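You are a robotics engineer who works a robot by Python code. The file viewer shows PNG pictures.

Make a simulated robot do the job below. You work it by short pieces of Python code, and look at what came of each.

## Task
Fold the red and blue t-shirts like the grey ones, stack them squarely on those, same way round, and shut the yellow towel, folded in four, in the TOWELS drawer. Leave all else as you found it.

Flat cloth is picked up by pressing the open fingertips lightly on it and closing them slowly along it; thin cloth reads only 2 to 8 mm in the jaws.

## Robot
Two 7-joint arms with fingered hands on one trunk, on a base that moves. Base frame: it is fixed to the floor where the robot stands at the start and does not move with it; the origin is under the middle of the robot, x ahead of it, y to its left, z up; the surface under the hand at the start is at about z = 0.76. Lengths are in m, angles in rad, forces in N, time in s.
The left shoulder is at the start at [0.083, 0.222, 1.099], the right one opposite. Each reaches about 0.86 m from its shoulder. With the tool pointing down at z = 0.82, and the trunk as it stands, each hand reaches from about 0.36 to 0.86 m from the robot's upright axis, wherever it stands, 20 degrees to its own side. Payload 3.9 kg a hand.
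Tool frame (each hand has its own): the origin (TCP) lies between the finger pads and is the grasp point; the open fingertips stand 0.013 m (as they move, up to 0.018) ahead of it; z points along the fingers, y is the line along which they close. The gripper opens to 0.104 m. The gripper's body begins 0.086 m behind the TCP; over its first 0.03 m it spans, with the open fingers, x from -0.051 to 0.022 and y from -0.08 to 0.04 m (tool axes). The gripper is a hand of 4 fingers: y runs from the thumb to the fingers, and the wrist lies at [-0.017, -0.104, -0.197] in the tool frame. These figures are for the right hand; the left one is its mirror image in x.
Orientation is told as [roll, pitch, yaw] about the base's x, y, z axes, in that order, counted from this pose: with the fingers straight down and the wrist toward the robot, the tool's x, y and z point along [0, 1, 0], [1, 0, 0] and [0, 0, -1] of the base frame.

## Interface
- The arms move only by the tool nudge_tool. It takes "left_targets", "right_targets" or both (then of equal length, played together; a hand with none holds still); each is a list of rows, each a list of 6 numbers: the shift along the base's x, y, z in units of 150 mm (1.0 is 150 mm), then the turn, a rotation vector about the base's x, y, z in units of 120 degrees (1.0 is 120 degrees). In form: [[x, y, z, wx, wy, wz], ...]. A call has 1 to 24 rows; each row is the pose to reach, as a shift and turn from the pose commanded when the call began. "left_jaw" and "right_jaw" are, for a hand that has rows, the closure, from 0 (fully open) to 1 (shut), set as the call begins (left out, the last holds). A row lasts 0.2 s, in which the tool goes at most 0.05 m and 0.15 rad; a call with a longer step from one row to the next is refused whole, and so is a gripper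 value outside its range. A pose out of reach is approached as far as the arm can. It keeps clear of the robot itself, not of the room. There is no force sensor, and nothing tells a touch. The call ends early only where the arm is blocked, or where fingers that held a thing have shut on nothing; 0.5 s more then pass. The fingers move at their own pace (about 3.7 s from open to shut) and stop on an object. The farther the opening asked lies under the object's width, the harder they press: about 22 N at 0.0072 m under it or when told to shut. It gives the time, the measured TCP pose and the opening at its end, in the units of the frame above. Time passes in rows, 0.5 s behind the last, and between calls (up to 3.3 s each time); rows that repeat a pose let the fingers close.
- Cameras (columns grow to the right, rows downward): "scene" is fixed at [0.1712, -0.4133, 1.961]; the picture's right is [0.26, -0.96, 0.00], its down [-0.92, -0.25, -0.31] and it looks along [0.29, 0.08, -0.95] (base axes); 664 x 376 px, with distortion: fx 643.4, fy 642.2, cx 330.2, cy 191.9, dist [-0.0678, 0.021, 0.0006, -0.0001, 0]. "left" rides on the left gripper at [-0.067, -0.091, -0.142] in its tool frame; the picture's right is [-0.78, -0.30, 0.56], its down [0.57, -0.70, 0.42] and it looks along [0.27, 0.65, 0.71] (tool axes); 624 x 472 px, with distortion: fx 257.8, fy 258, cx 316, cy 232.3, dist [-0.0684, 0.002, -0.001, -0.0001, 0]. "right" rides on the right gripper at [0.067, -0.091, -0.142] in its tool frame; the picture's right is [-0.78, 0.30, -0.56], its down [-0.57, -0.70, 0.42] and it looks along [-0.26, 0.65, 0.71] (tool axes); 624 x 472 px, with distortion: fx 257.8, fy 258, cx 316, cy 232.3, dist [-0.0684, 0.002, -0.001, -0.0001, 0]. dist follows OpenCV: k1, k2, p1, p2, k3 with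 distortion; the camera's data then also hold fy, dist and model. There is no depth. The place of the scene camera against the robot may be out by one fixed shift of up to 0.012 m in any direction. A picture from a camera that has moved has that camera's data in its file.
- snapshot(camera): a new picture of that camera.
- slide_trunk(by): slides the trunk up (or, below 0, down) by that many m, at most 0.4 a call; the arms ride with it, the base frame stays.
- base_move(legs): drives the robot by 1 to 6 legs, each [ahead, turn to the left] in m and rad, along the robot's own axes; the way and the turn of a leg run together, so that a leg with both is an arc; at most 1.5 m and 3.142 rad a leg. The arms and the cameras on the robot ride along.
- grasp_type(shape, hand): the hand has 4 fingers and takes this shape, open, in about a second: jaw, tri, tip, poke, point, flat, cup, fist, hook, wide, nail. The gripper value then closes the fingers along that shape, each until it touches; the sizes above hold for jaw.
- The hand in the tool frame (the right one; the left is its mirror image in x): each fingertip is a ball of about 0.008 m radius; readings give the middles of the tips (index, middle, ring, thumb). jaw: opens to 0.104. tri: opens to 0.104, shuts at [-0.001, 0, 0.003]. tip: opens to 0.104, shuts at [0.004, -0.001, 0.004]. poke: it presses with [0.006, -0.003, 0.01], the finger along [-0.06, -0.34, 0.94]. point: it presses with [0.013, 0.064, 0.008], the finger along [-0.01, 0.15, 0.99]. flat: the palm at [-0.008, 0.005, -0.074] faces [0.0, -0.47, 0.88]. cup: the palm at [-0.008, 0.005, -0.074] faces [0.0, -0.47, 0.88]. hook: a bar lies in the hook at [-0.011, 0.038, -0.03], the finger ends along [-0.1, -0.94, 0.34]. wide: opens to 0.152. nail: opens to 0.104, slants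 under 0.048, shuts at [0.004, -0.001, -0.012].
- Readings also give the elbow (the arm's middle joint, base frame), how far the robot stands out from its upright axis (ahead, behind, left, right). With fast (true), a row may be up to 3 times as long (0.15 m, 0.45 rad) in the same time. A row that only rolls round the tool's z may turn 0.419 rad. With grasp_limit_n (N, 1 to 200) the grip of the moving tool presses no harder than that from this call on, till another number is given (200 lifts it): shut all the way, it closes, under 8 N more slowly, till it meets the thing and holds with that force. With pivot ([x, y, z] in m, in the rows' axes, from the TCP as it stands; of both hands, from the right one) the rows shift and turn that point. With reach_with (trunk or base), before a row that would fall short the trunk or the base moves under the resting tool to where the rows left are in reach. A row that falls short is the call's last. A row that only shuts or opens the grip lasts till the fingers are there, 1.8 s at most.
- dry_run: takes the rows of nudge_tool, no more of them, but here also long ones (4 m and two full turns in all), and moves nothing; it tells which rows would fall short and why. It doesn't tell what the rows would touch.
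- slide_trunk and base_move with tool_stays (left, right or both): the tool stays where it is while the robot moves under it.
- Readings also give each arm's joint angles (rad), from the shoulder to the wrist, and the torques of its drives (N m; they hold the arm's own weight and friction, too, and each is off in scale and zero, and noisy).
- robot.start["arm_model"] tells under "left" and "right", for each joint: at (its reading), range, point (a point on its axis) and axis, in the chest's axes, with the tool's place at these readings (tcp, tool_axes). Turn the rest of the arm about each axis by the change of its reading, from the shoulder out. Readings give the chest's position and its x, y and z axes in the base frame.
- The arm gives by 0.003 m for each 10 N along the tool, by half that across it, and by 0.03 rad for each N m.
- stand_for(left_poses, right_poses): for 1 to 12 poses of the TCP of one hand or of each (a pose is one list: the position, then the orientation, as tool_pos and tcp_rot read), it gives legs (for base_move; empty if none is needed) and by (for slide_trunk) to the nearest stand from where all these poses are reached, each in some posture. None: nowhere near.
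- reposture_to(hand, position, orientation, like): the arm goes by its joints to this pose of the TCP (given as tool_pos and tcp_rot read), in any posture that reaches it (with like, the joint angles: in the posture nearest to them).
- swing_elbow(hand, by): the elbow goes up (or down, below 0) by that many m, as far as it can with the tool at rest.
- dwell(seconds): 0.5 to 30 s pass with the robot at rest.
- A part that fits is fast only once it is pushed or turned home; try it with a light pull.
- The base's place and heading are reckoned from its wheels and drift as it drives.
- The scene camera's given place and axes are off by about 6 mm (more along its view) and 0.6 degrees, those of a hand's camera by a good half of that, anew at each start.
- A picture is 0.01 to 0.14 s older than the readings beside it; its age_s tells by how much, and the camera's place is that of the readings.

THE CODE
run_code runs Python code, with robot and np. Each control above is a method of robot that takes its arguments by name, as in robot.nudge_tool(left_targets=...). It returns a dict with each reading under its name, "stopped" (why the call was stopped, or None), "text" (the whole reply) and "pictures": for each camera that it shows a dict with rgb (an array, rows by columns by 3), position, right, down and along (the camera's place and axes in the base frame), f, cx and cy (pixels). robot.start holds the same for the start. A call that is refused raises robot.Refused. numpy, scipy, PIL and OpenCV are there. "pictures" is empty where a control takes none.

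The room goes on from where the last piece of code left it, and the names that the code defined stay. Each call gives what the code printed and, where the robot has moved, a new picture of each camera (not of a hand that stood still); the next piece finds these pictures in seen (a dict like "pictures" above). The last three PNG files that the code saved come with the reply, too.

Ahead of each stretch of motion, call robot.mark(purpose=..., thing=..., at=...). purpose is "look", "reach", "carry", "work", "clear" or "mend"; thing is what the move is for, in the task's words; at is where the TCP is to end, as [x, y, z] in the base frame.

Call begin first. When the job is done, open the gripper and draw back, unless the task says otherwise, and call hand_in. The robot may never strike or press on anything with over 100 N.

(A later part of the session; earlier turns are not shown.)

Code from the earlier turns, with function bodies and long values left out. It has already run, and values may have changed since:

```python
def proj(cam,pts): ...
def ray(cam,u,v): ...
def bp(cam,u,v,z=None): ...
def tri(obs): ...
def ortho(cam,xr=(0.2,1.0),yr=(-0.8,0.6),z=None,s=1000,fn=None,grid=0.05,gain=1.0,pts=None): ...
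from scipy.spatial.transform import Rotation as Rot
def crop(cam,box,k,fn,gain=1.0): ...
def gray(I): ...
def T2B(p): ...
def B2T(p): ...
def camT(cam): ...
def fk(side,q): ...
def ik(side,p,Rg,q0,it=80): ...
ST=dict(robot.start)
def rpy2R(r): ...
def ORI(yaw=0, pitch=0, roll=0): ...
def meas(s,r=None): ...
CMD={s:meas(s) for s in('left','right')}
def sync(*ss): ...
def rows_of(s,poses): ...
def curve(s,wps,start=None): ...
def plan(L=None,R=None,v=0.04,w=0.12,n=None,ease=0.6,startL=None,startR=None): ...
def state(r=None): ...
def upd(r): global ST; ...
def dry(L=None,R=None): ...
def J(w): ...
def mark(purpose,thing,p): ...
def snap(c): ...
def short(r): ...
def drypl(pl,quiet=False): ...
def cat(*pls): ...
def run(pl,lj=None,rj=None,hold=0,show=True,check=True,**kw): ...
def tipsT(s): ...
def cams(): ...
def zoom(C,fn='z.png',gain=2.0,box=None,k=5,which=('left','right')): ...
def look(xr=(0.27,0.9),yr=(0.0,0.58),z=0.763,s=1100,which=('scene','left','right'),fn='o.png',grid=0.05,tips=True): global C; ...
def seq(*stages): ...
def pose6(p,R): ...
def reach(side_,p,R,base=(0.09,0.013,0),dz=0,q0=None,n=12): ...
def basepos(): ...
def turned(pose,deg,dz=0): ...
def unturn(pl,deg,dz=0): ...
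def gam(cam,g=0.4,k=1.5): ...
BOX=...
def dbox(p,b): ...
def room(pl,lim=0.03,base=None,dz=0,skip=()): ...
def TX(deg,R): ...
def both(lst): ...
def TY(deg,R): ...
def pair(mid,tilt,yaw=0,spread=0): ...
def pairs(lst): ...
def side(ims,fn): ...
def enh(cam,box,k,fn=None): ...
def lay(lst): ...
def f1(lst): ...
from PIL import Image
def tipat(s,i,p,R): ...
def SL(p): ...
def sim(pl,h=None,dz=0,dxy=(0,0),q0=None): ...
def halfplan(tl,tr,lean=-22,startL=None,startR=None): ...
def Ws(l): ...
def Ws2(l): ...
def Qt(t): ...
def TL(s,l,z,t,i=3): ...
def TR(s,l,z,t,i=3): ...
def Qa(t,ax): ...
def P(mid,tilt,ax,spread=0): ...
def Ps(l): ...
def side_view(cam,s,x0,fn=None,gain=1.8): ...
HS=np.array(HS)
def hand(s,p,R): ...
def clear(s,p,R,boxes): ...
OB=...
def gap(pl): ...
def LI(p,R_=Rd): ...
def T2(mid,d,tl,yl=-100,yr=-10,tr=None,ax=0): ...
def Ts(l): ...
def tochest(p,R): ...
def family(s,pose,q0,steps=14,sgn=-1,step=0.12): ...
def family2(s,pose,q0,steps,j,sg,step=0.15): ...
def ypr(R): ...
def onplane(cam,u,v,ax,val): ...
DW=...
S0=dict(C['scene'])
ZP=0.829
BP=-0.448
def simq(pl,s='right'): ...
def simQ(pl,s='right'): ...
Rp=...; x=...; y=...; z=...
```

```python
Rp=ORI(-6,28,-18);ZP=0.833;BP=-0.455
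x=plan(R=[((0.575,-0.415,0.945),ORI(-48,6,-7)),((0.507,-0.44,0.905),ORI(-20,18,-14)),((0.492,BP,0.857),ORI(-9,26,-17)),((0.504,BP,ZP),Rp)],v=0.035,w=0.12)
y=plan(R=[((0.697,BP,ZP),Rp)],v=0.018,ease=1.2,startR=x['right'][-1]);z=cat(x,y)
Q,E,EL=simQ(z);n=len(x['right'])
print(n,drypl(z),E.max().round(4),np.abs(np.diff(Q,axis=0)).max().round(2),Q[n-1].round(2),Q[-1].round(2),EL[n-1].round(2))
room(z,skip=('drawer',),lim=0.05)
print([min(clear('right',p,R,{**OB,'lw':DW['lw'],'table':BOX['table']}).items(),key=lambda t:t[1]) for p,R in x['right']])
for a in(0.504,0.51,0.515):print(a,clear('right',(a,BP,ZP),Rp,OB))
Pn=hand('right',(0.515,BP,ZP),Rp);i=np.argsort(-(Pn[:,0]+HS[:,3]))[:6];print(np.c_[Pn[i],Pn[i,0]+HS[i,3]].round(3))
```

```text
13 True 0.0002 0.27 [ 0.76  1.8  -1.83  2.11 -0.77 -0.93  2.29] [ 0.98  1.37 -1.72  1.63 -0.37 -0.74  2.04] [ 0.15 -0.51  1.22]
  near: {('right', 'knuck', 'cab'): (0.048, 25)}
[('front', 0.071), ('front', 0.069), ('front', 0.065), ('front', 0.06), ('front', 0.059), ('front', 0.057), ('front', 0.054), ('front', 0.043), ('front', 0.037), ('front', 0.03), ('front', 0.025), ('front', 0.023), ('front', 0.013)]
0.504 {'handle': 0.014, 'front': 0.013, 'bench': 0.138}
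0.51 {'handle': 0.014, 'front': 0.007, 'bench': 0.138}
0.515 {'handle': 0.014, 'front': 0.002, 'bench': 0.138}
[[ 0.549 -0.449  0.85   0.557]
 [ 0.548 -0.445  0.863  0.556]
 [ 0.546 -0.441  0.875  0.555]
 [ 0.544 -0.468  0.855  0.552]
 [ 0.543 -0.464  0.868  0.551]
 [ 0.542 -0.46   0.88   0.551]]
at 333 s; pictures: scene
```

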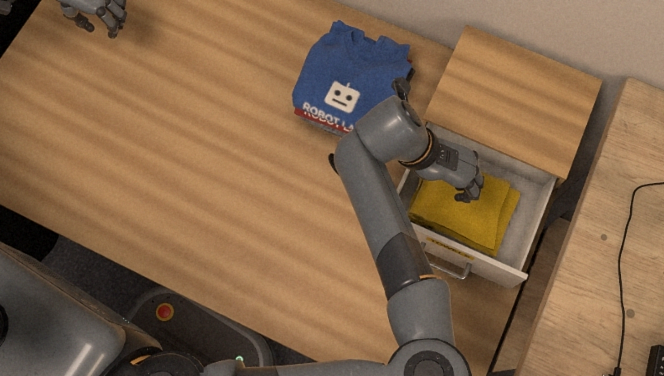

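```python
y=plan(R=[((0.692,BP,ZP),Rp)],v=0.016,ease=1.2,startR=x['right'][-1])
mark('reach','TOWELS drawer',(0.504,BP,ZP))
run(x,show=False)
mark('work','TOWELS drawer',(0.705,BP,ZP))
run(y)
C=cams()
side([ortho(C['scene'],xr=(0.64,0.84),yr=(-0.63,-0.29),z=0.874,s=2800,gain=1.3,grid=0.02),crop(C['right'],(60,60,460,400),2,None,1.5)],'o.png')
```

```text
rows 14
left at [0.6603 0.3002 0.91  ] None err mm [0.3 0.2 0. ] w 0.0288 elbow [0.328 0.472 1.245] 
   q [1.311, 1.606, -1.548, 1.73, 2.365, -0.853, -1.119] tq [9.38, 6.36, 7.22, -2.36, 0.05, 0.23, 0.01] 
   tips [[-0.0079, 0.022, 0.0041], [0.0114, 0.0225, 0.0036], [0.0313, 0.0216, 0.0002], [0.0001, -0.0226, 0.0029]]
right at [ 0.6924 -0.4545  0.8334] None err mm [0.4 0.5 0.4] w 0.0392 elbow [ 0.257 -0.49   1.161] 
   q [0.955, 1.372, -1.702, 1.642, -0.377, -0.752, 2.032] tq [13.09, 8.11, 8.09, -0.57, -0.63, -0.83, 0.17] 
   tips [[0.0086, 0.0263, 0.0036], [-0.0102, 0.0266, 0.0041], [-0.0316, 0.027, 0.0007], [-0.0006, -0.0274, 0.0028]]
t 339.2 stopped None chest [0.0887, -0.0069, 1.1752] base [0.0877, -0.0057, -0.278]
at 339 s; pictures: scene, right, o.png
```

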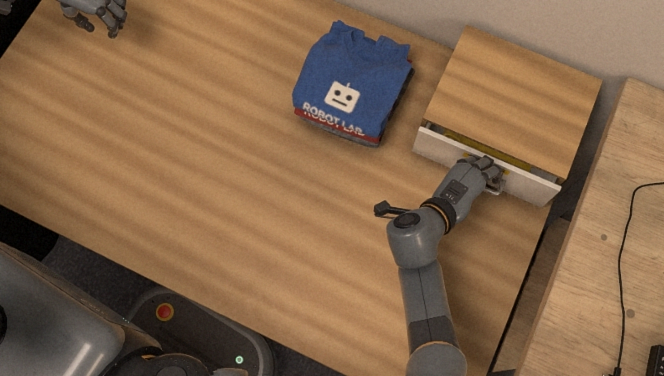

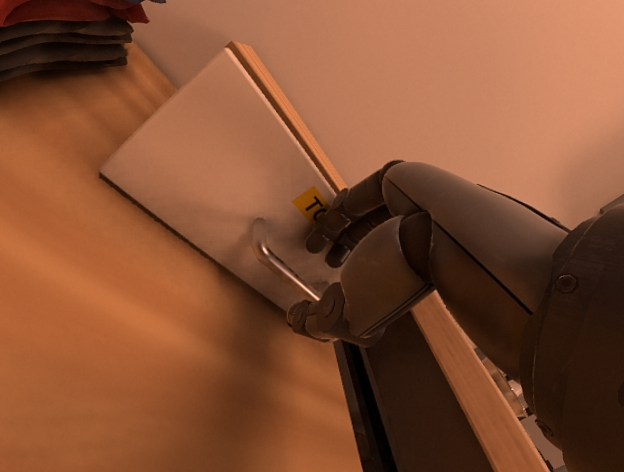

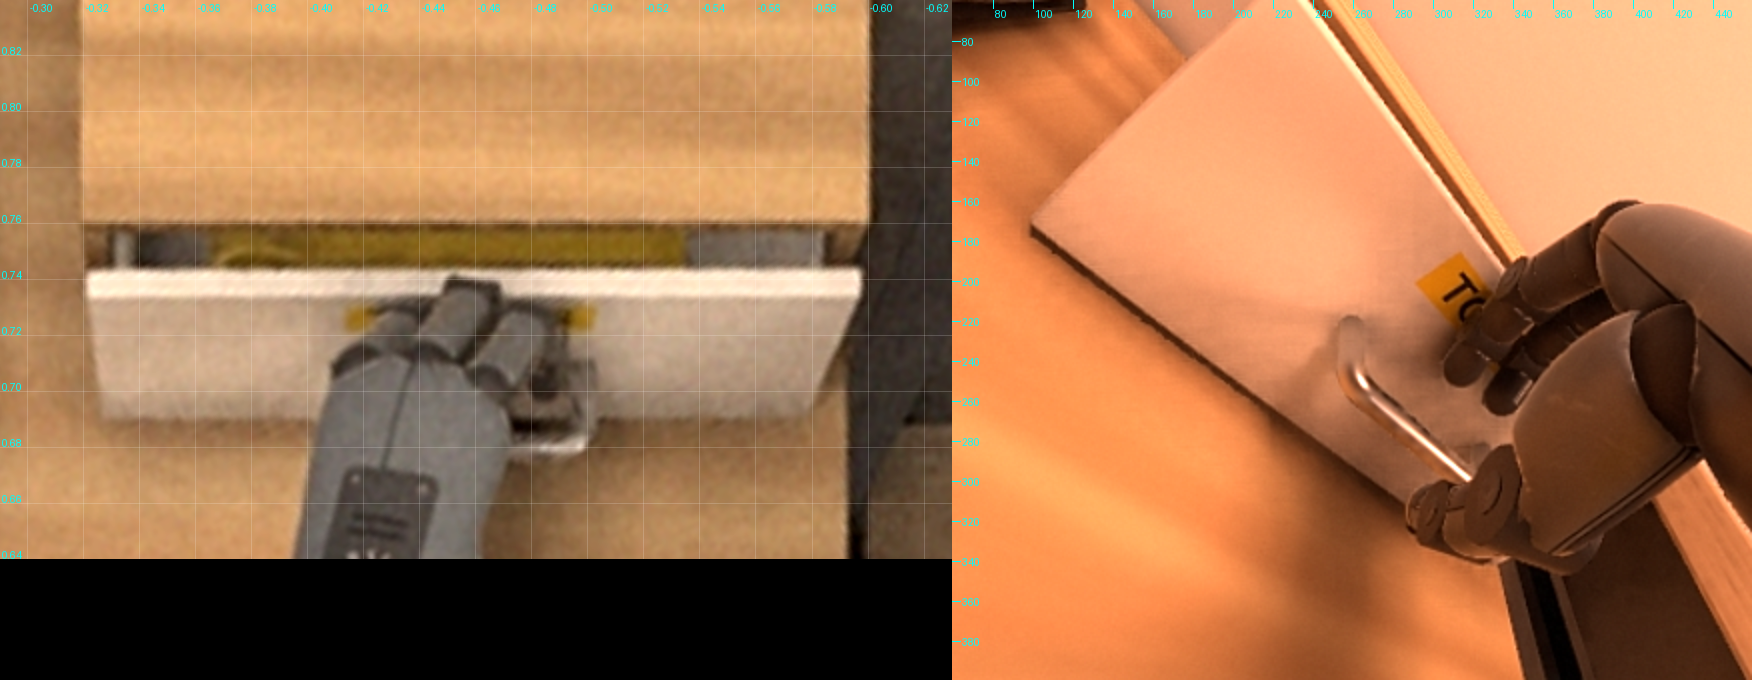

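```python
run(plan(R=[((0.7105,BP,ZP),Rp)],n=4,ease=0.8))
C=cams()
side([ortho(C['scene'],xr=(0.64,0.84),yr=(-0.63,-0.29),z=0.874,s=2800,gain=1.3,grid=0.02),crop(C['left'],(240,0,360,110),6,None,1.5)],'o.png')
```

```text
rows 4
left at [0.6598 0.3004 0.9106] None err mm [-0.2  0.4  0.6] w 0.0288 elbow [0.328 0.472 1.245] 
   q [1.311, 1.606, -1.548, 1.73, 2.365, -0.853, -1.119] tq [9.36, 6.34, 7.17, -2.34, 0.03, 0.22, 0.01] 
   tips [[-0.0079, 0.022, 0.0041], [0.0114, 0.0225, 0.0036], [0.0313, 0.0216, 0.0002], [0.0001, -0.0226, 0.0029]]
right at [ 0.7088 -0.4543  0.8339] None err mm [-1.7  0.7  0.9] w 0.0381 elbow [ 0.267 -0.485  1.154] 
   q [0.963, 1.326, -1.689, 1.583, -0.354, -0.731, 2.016] tq [14.16, 8.25, 8.86, -1.35, -0.56, -0.71, 0.26] 
   tips [[0.0087, 0.0255, 0.0034], [-0.0111, 0.0238, 0.0034], [-0.0316, 0.027, 0.0007], [-0.0006, -0.0274, 0.0028]]
t 340.5 stopped None chest [0.0874, -0.0064, 1.1753] base [0.0876, -0.0057, -0.28]
at 340 s; pictures: scene, right, o.png
```

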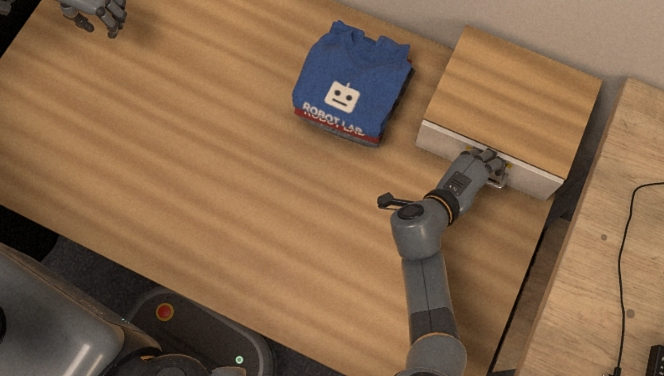

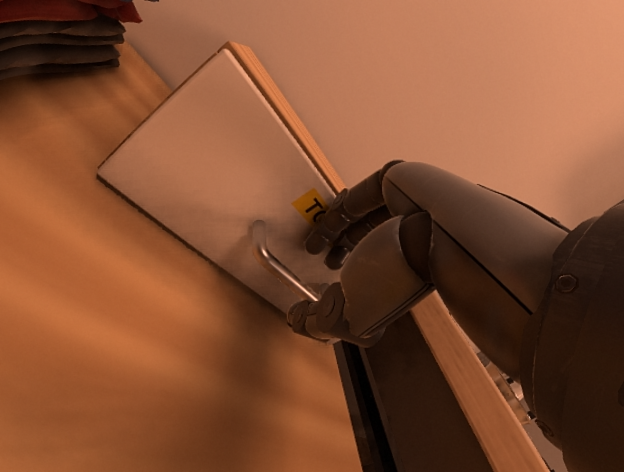

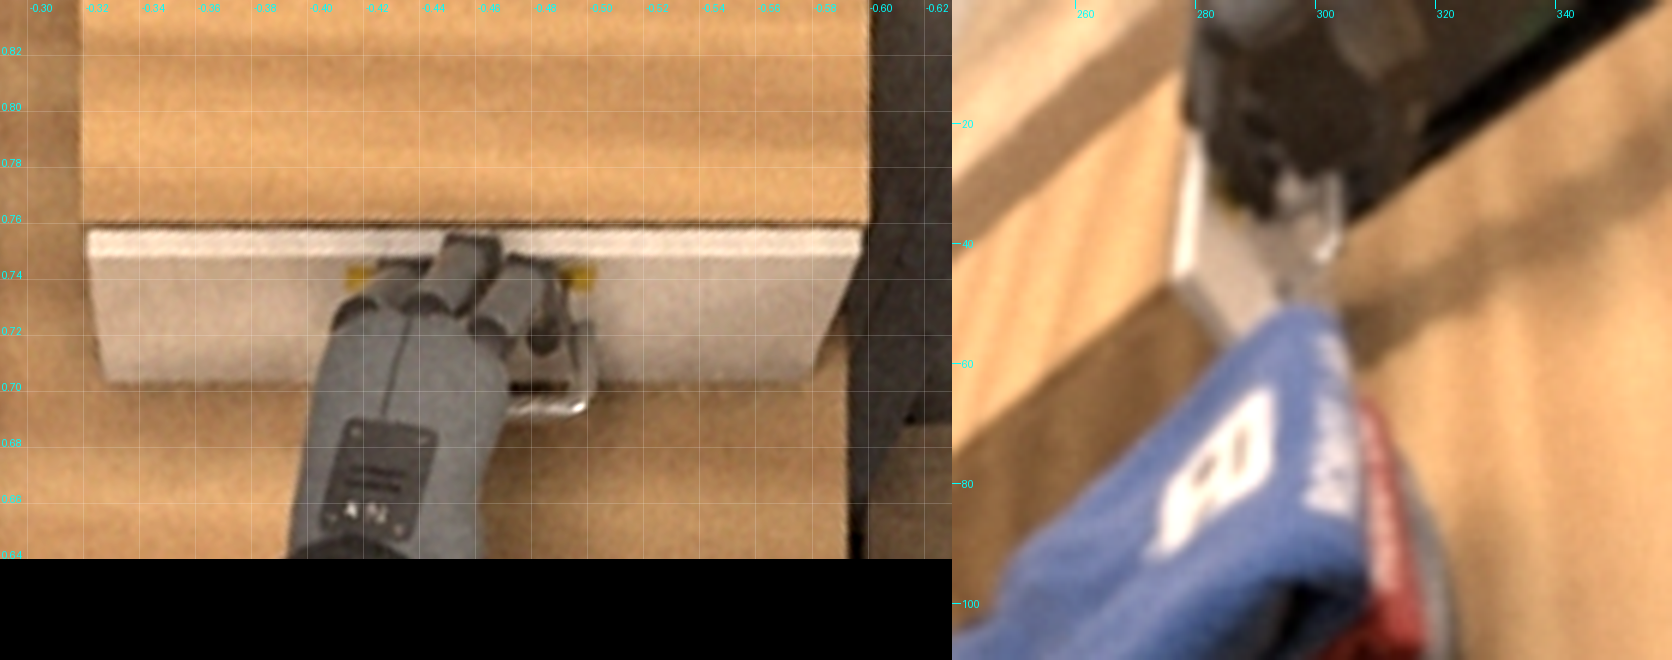

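```python
x=plan(R=[((0.66,BP,ZP+0.003),Rp),((0.58,-0.43,0.89),ORI(-6,20,-14)),((0.52,-0.38,0.97),ORI(-8,12,-10))],
       L=[((0.65,0.295,0.92),ORI(-68)),((0.61,0.27,0.95),ORI(-55,4)),((0.57,0.24,0.98),ORI(-42,8))],v=0.03,ease=0.3)
print(len(x['right']),drypl(x),sim(x));room(x,skip=('drawer',),lim=0.06)
for s in('left','right'):
    Q,E,EL=simQ(x,s);print(s,np.abs(np.diff(Q,axis=0)).max().round(2),Q[-1].round(2),EL.round(2)[[0,-1]])
print(np.round([p for p,R in x['right']],3))
```

```text
11 True {'left': {'emax': 0.0003, 'bad': [], 'elb': 0.494, 'q4': (np.float64(1.76), np.float64(2.48))}, 'right': {'emax': 0.0002, 'bad': [], 'elb': 0.505, 'q4': (np.float64(1.64), np.float64(2.48))}}
  near: {('left', 'elbow', 'panel'): (0.036, 8), ('right', 'knuck', 'cab'): (0.055, 0)}
left 0.87 [ 0.48  2.18 -0.72  2.48  1.83 -0.25 -0.01] [[0.32 0.47 1.25]
 [0.2  0.47 1.33]]
right 0.58 [-0.    2.37 -0.57  2.48  0.13 -0.56  2.02] [[ 0.25 -0.49  1.16]
 [ 0.14 -0.43  1.37]]
[[ 0.69  -0.455  0.834]
 [ 0.669 -0.455  0.835]
 [ 0.648 -0.454  0.839]
 [ 0.626 -0.449  0.85 ]
 [ 0.604 -0.441  0.868]
 [ 0.583 -0.432  0.887]
 [ 0.566 -0.422  0.904]
 [ 0.551 -0.412  0.922]
 [ 0.539 -0.401  0.938]
 [ 0.528 -0.391  0.954]
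 [ 0.52  -0.38   0.97 ]]
at 340 s; pictures: scene
```

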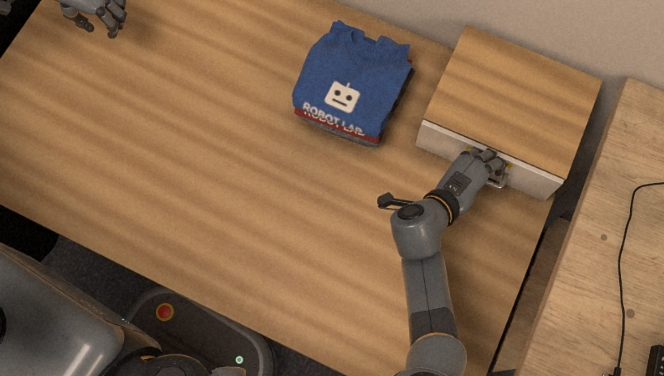

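```python
x=plan(R=[((0.66,BP,ZP+0.003),Rp),((0.60,-0.452,0.87),ORI(-8,20,-16)),((0.565,-0.45,0.925),ORI(-10,10,-14))],v=0.02,ease=0.3)
x['left']=[CMD['left']]*len(x['right'])
Q,E,EL=simQ(x);print(len(x['right']),np.abs(np.diff(Q,axis=0)).max().round(2),Q[-1].round(2),EL[-1].round(2),np.round(x['right'][0][0],3))
room(x,skip=('drawer',),lim=0.05)
mark('clear','TOWELS drawer',(0.565,-0.45,0.925))
run(x,lj=0.0,rj=0.0)
C=cams()
side([ortho(C['scene'],xr=(0.62,0.98),yr=(-0.63,0.0),z=0.868,s=2200,gain=1.3,grid=0.05)],'o.png')
Image.fromarray(np.clip(C['right']['rgb']*1.6,0,255).astype(np.uint8)).resize((1248,944),Image.BICUBIC).save('a.png')
```

```text
11 0.13 [ 1.13  1.89 -1.72  2.26  0.29 -0.73  1.46] [ 0.14 -0.5   1.26] [ 0.696 -0.455  0.833]
  near: {('right', 'knuck', 'cab'): (0.049, 0)}
rows 11
left at [0.6601 0.3004 0.9099] None err mm [ 0.1  0.4 -0.1] w 0.0957 elbow [0.327 0.473 1.244] 
   q [1.312, 1.606, -1.548, 1.73, 2.365, -0.855, -1.117] tq [9.35, 6.8, 7.3, -2.01, 0.02, 0.27, 0.02] 
   tips [[-0.0109, 0.0587, 0.0031], [0.0104, 0.0594, 0.0036], [0.0348, 0.0594, 0.0004], [0.0003, -0.0603, 0.0007]]
right at [ 0.5649 -0.4493  0.9258] None err mm [-0.1  0.7  0.8] w 0.1034 elbow [ 0.143 -0.5    1.259] 
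   q [1.103, 1.899, -1.682, 2.272, 0.295, -0.737, 1.456] tq [8.61, 6.52, 7.08, -1.04, -0.84, -0.22, 0.11] 
   tips [[0.0126, 0.0591, 0.0031], [-0.0105, 0.0609, 0.004], [-0.0354, 0.0601, -0.0011], [0.0001, -0.0599, 0.0013]]
t 343.2 stopped None chest [0.0885, -0.0066, 1.1743] base [0.0877, -0.0057, -0.278]
at 343 s; pictures: scene, right, left, o.png, a.png
```

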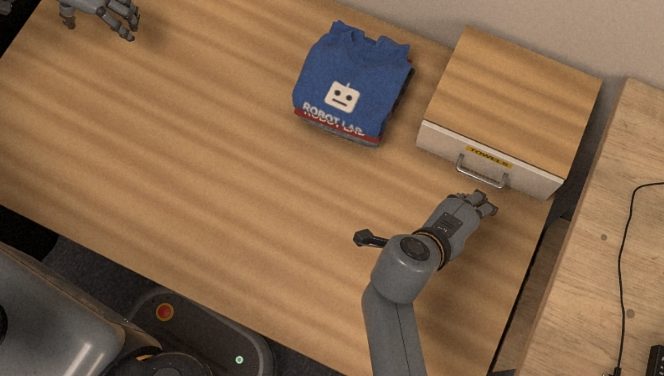

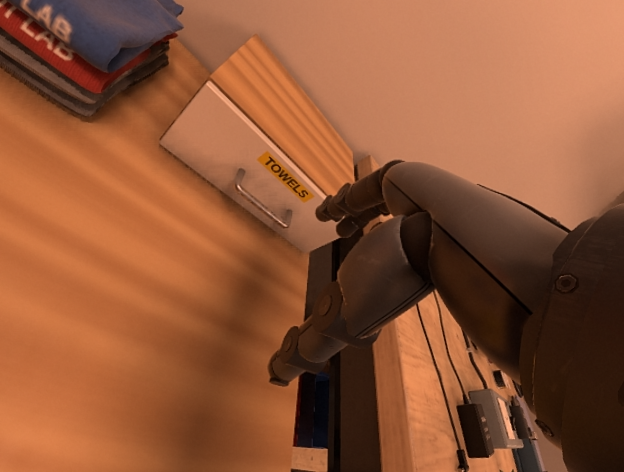

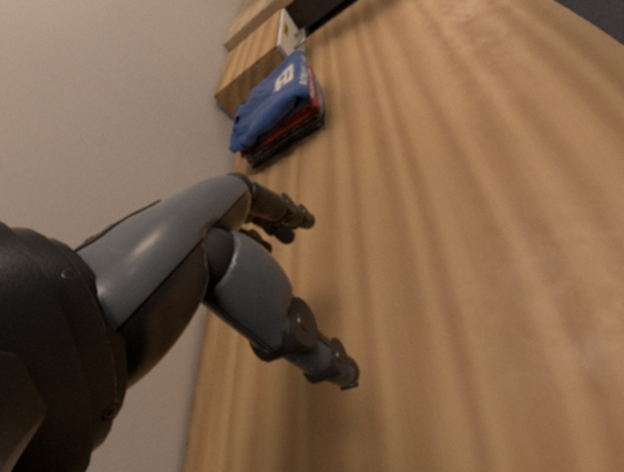

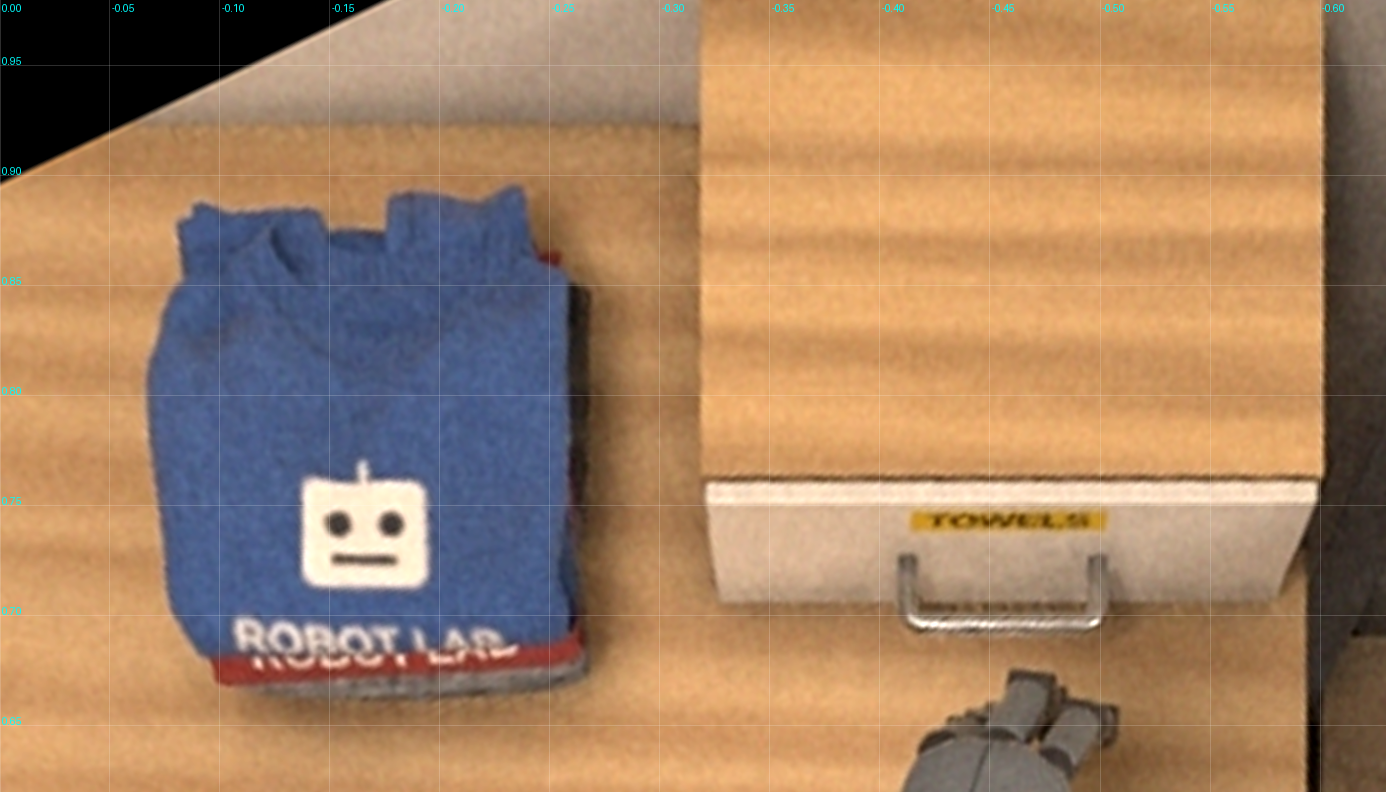

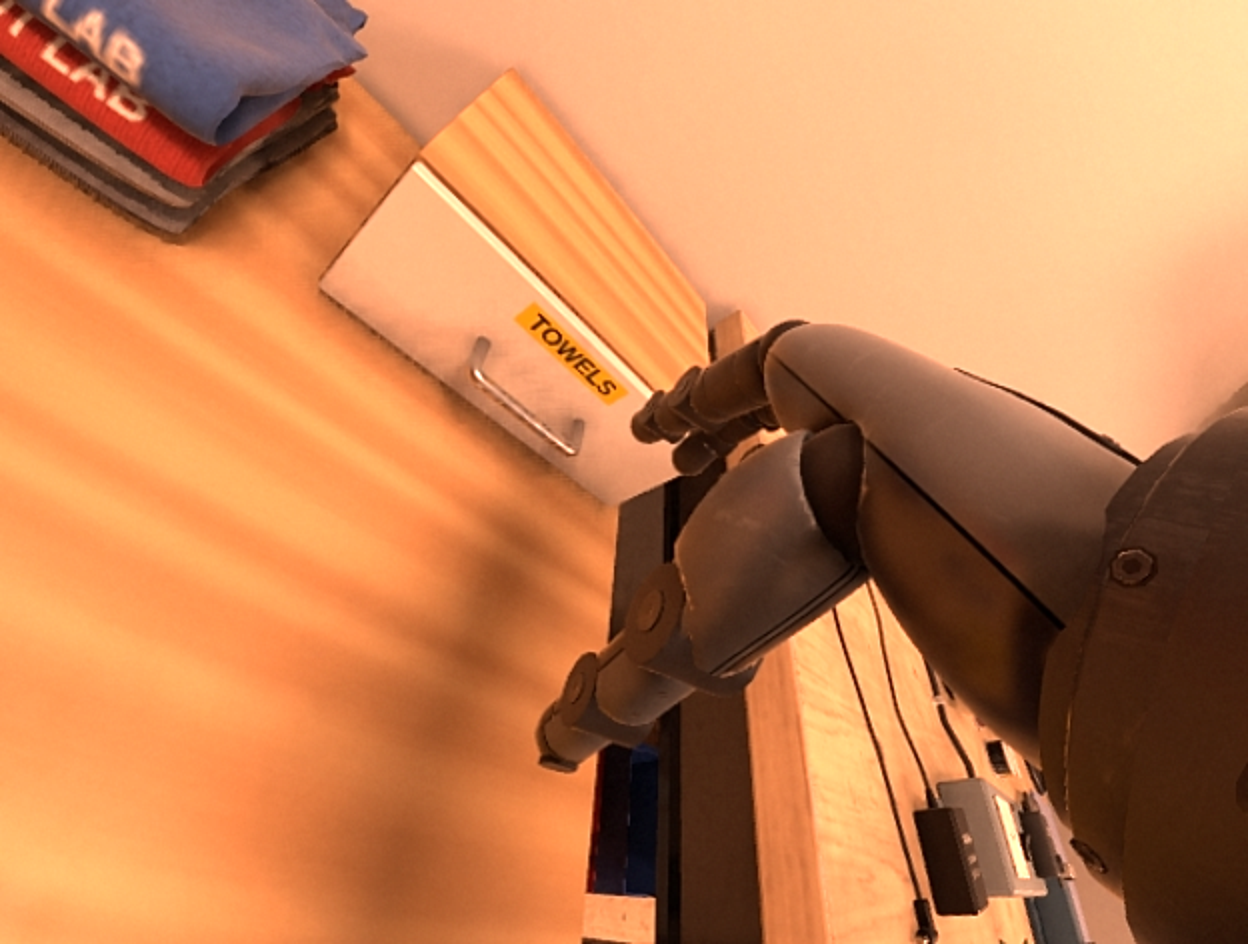

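```python
A=Image.fromarray(np.clip(S0['rgb']*1.25,0,255).astype(np.uint8)).resize((996,564),Image.BICUBIC);B=Image.fromarray(np.clip(C['scene']['rgb']*1.25,0,255).astype(np.uint8)).resize((996,564),Image.BICUBIC)
side([A,B],'a.png')
side([ortho(S0,xr=(0.64,0.96),yr=(-0.31,-0.01),z=0.80,s=2400,gain=1.3,grid=0.05),ortho(C['scene'],xr=(0.64,0.96),yr=(-0.31,-0.01),z=0.845,s=2400,gain=1.3,grid=0.05)],'o.png')
crop(C['left'],(210,20,350,180),6,'b.png',1.7)
```

```text
at 343 s; pictures: a.png, o.png, b.png
```

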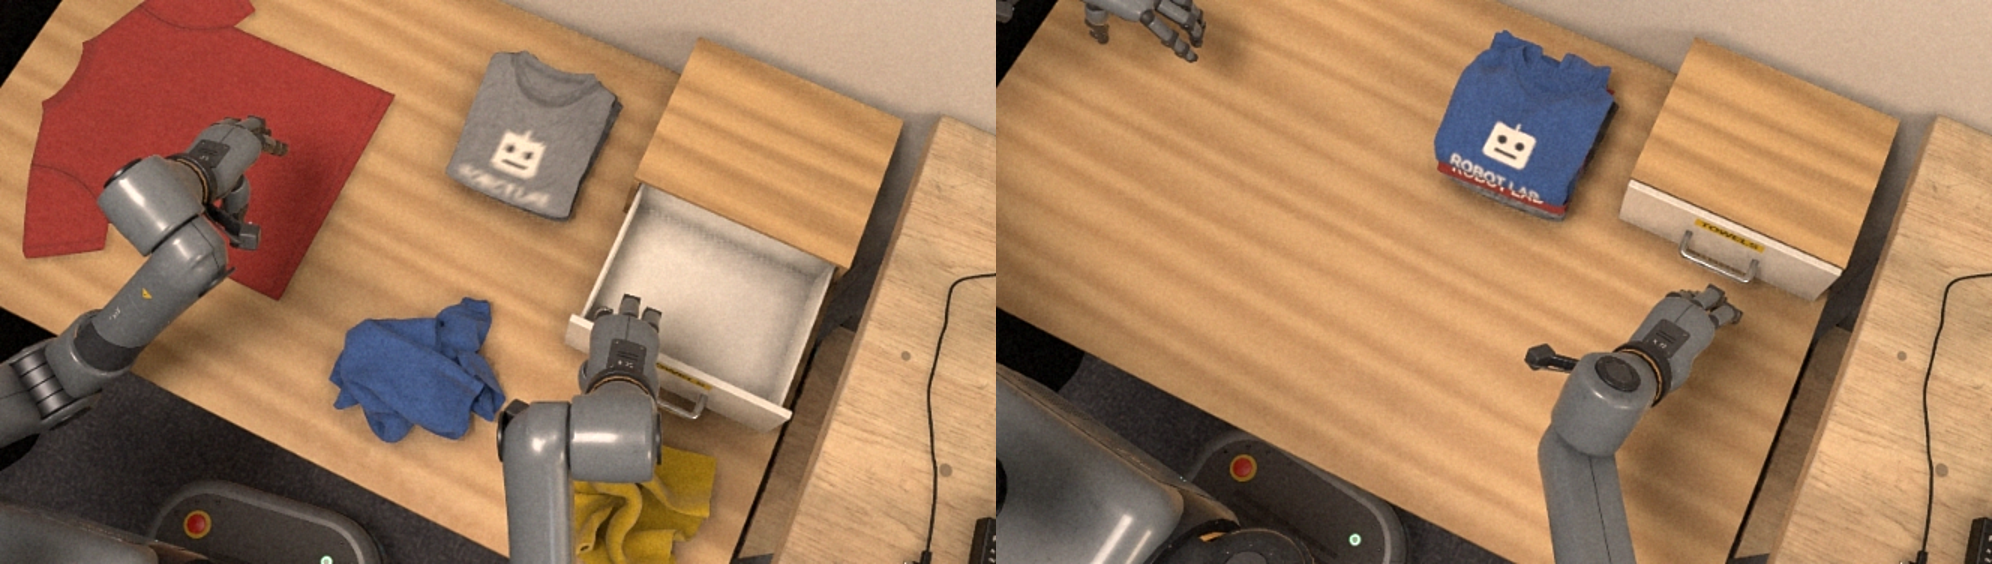

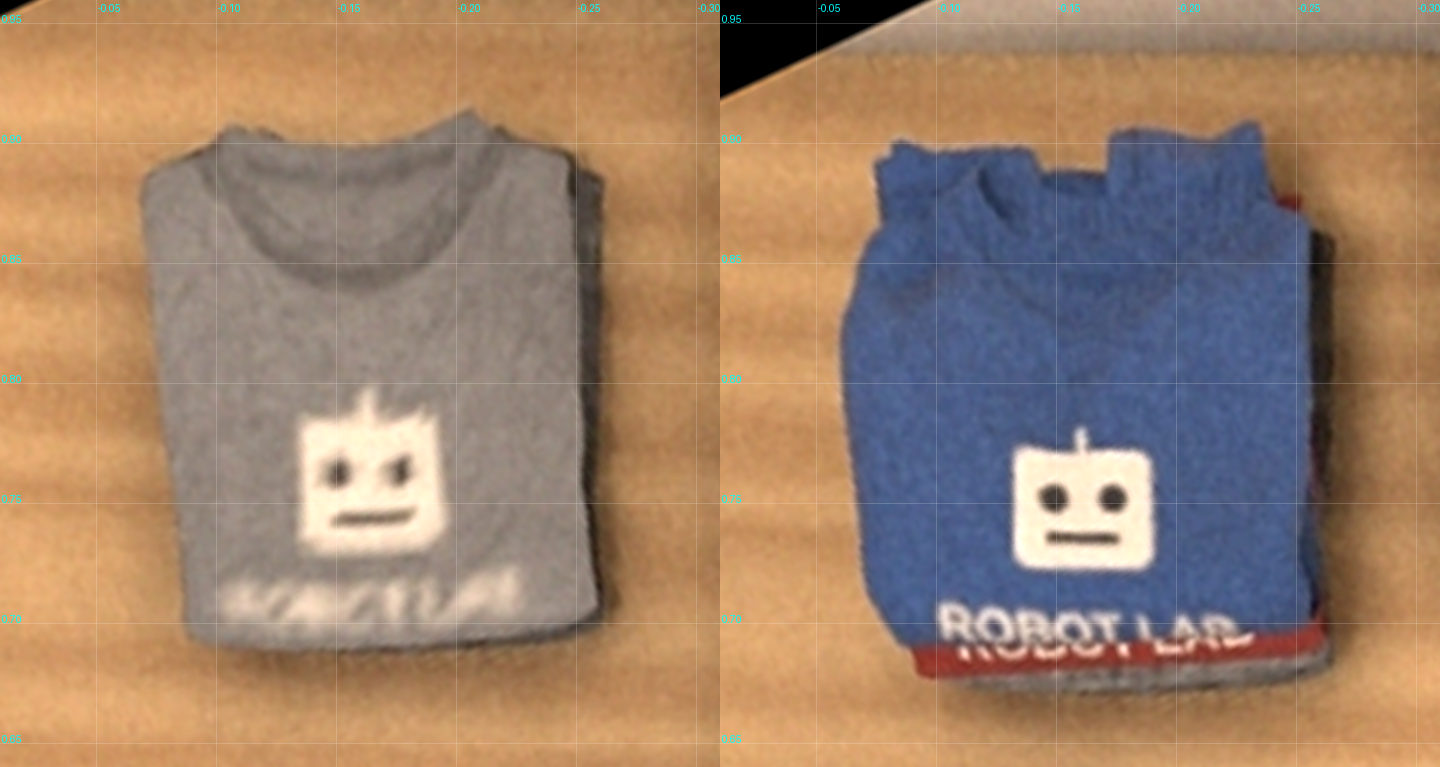

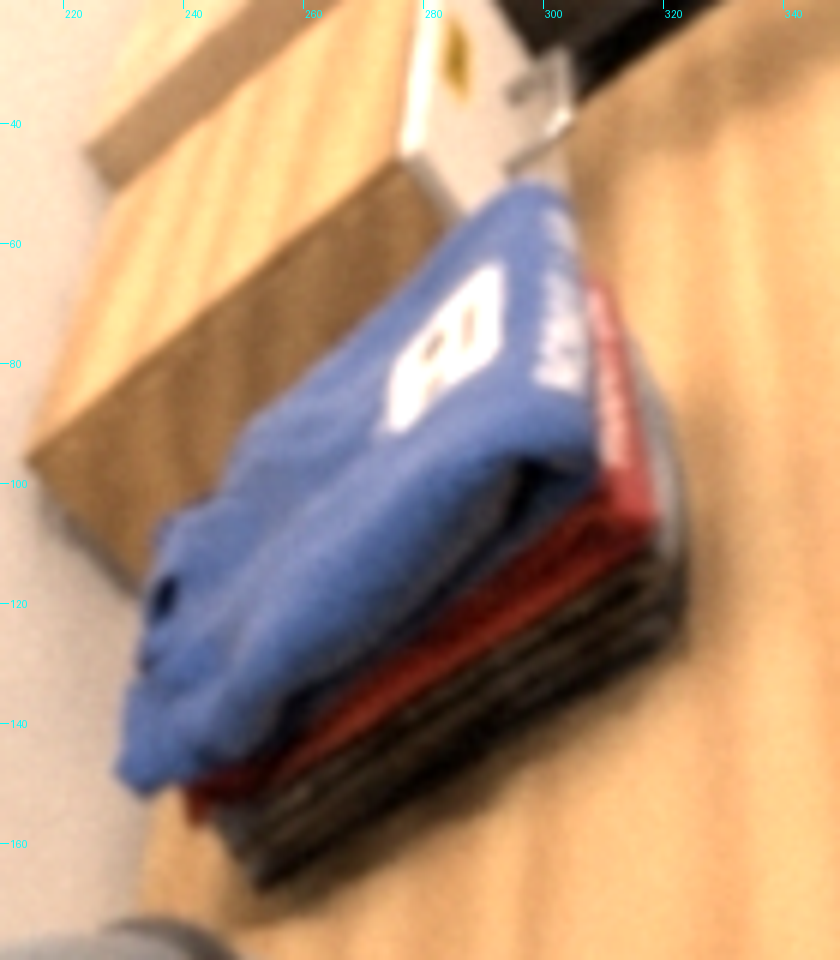

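Request:
hand_in()

```text
Handed in.
```

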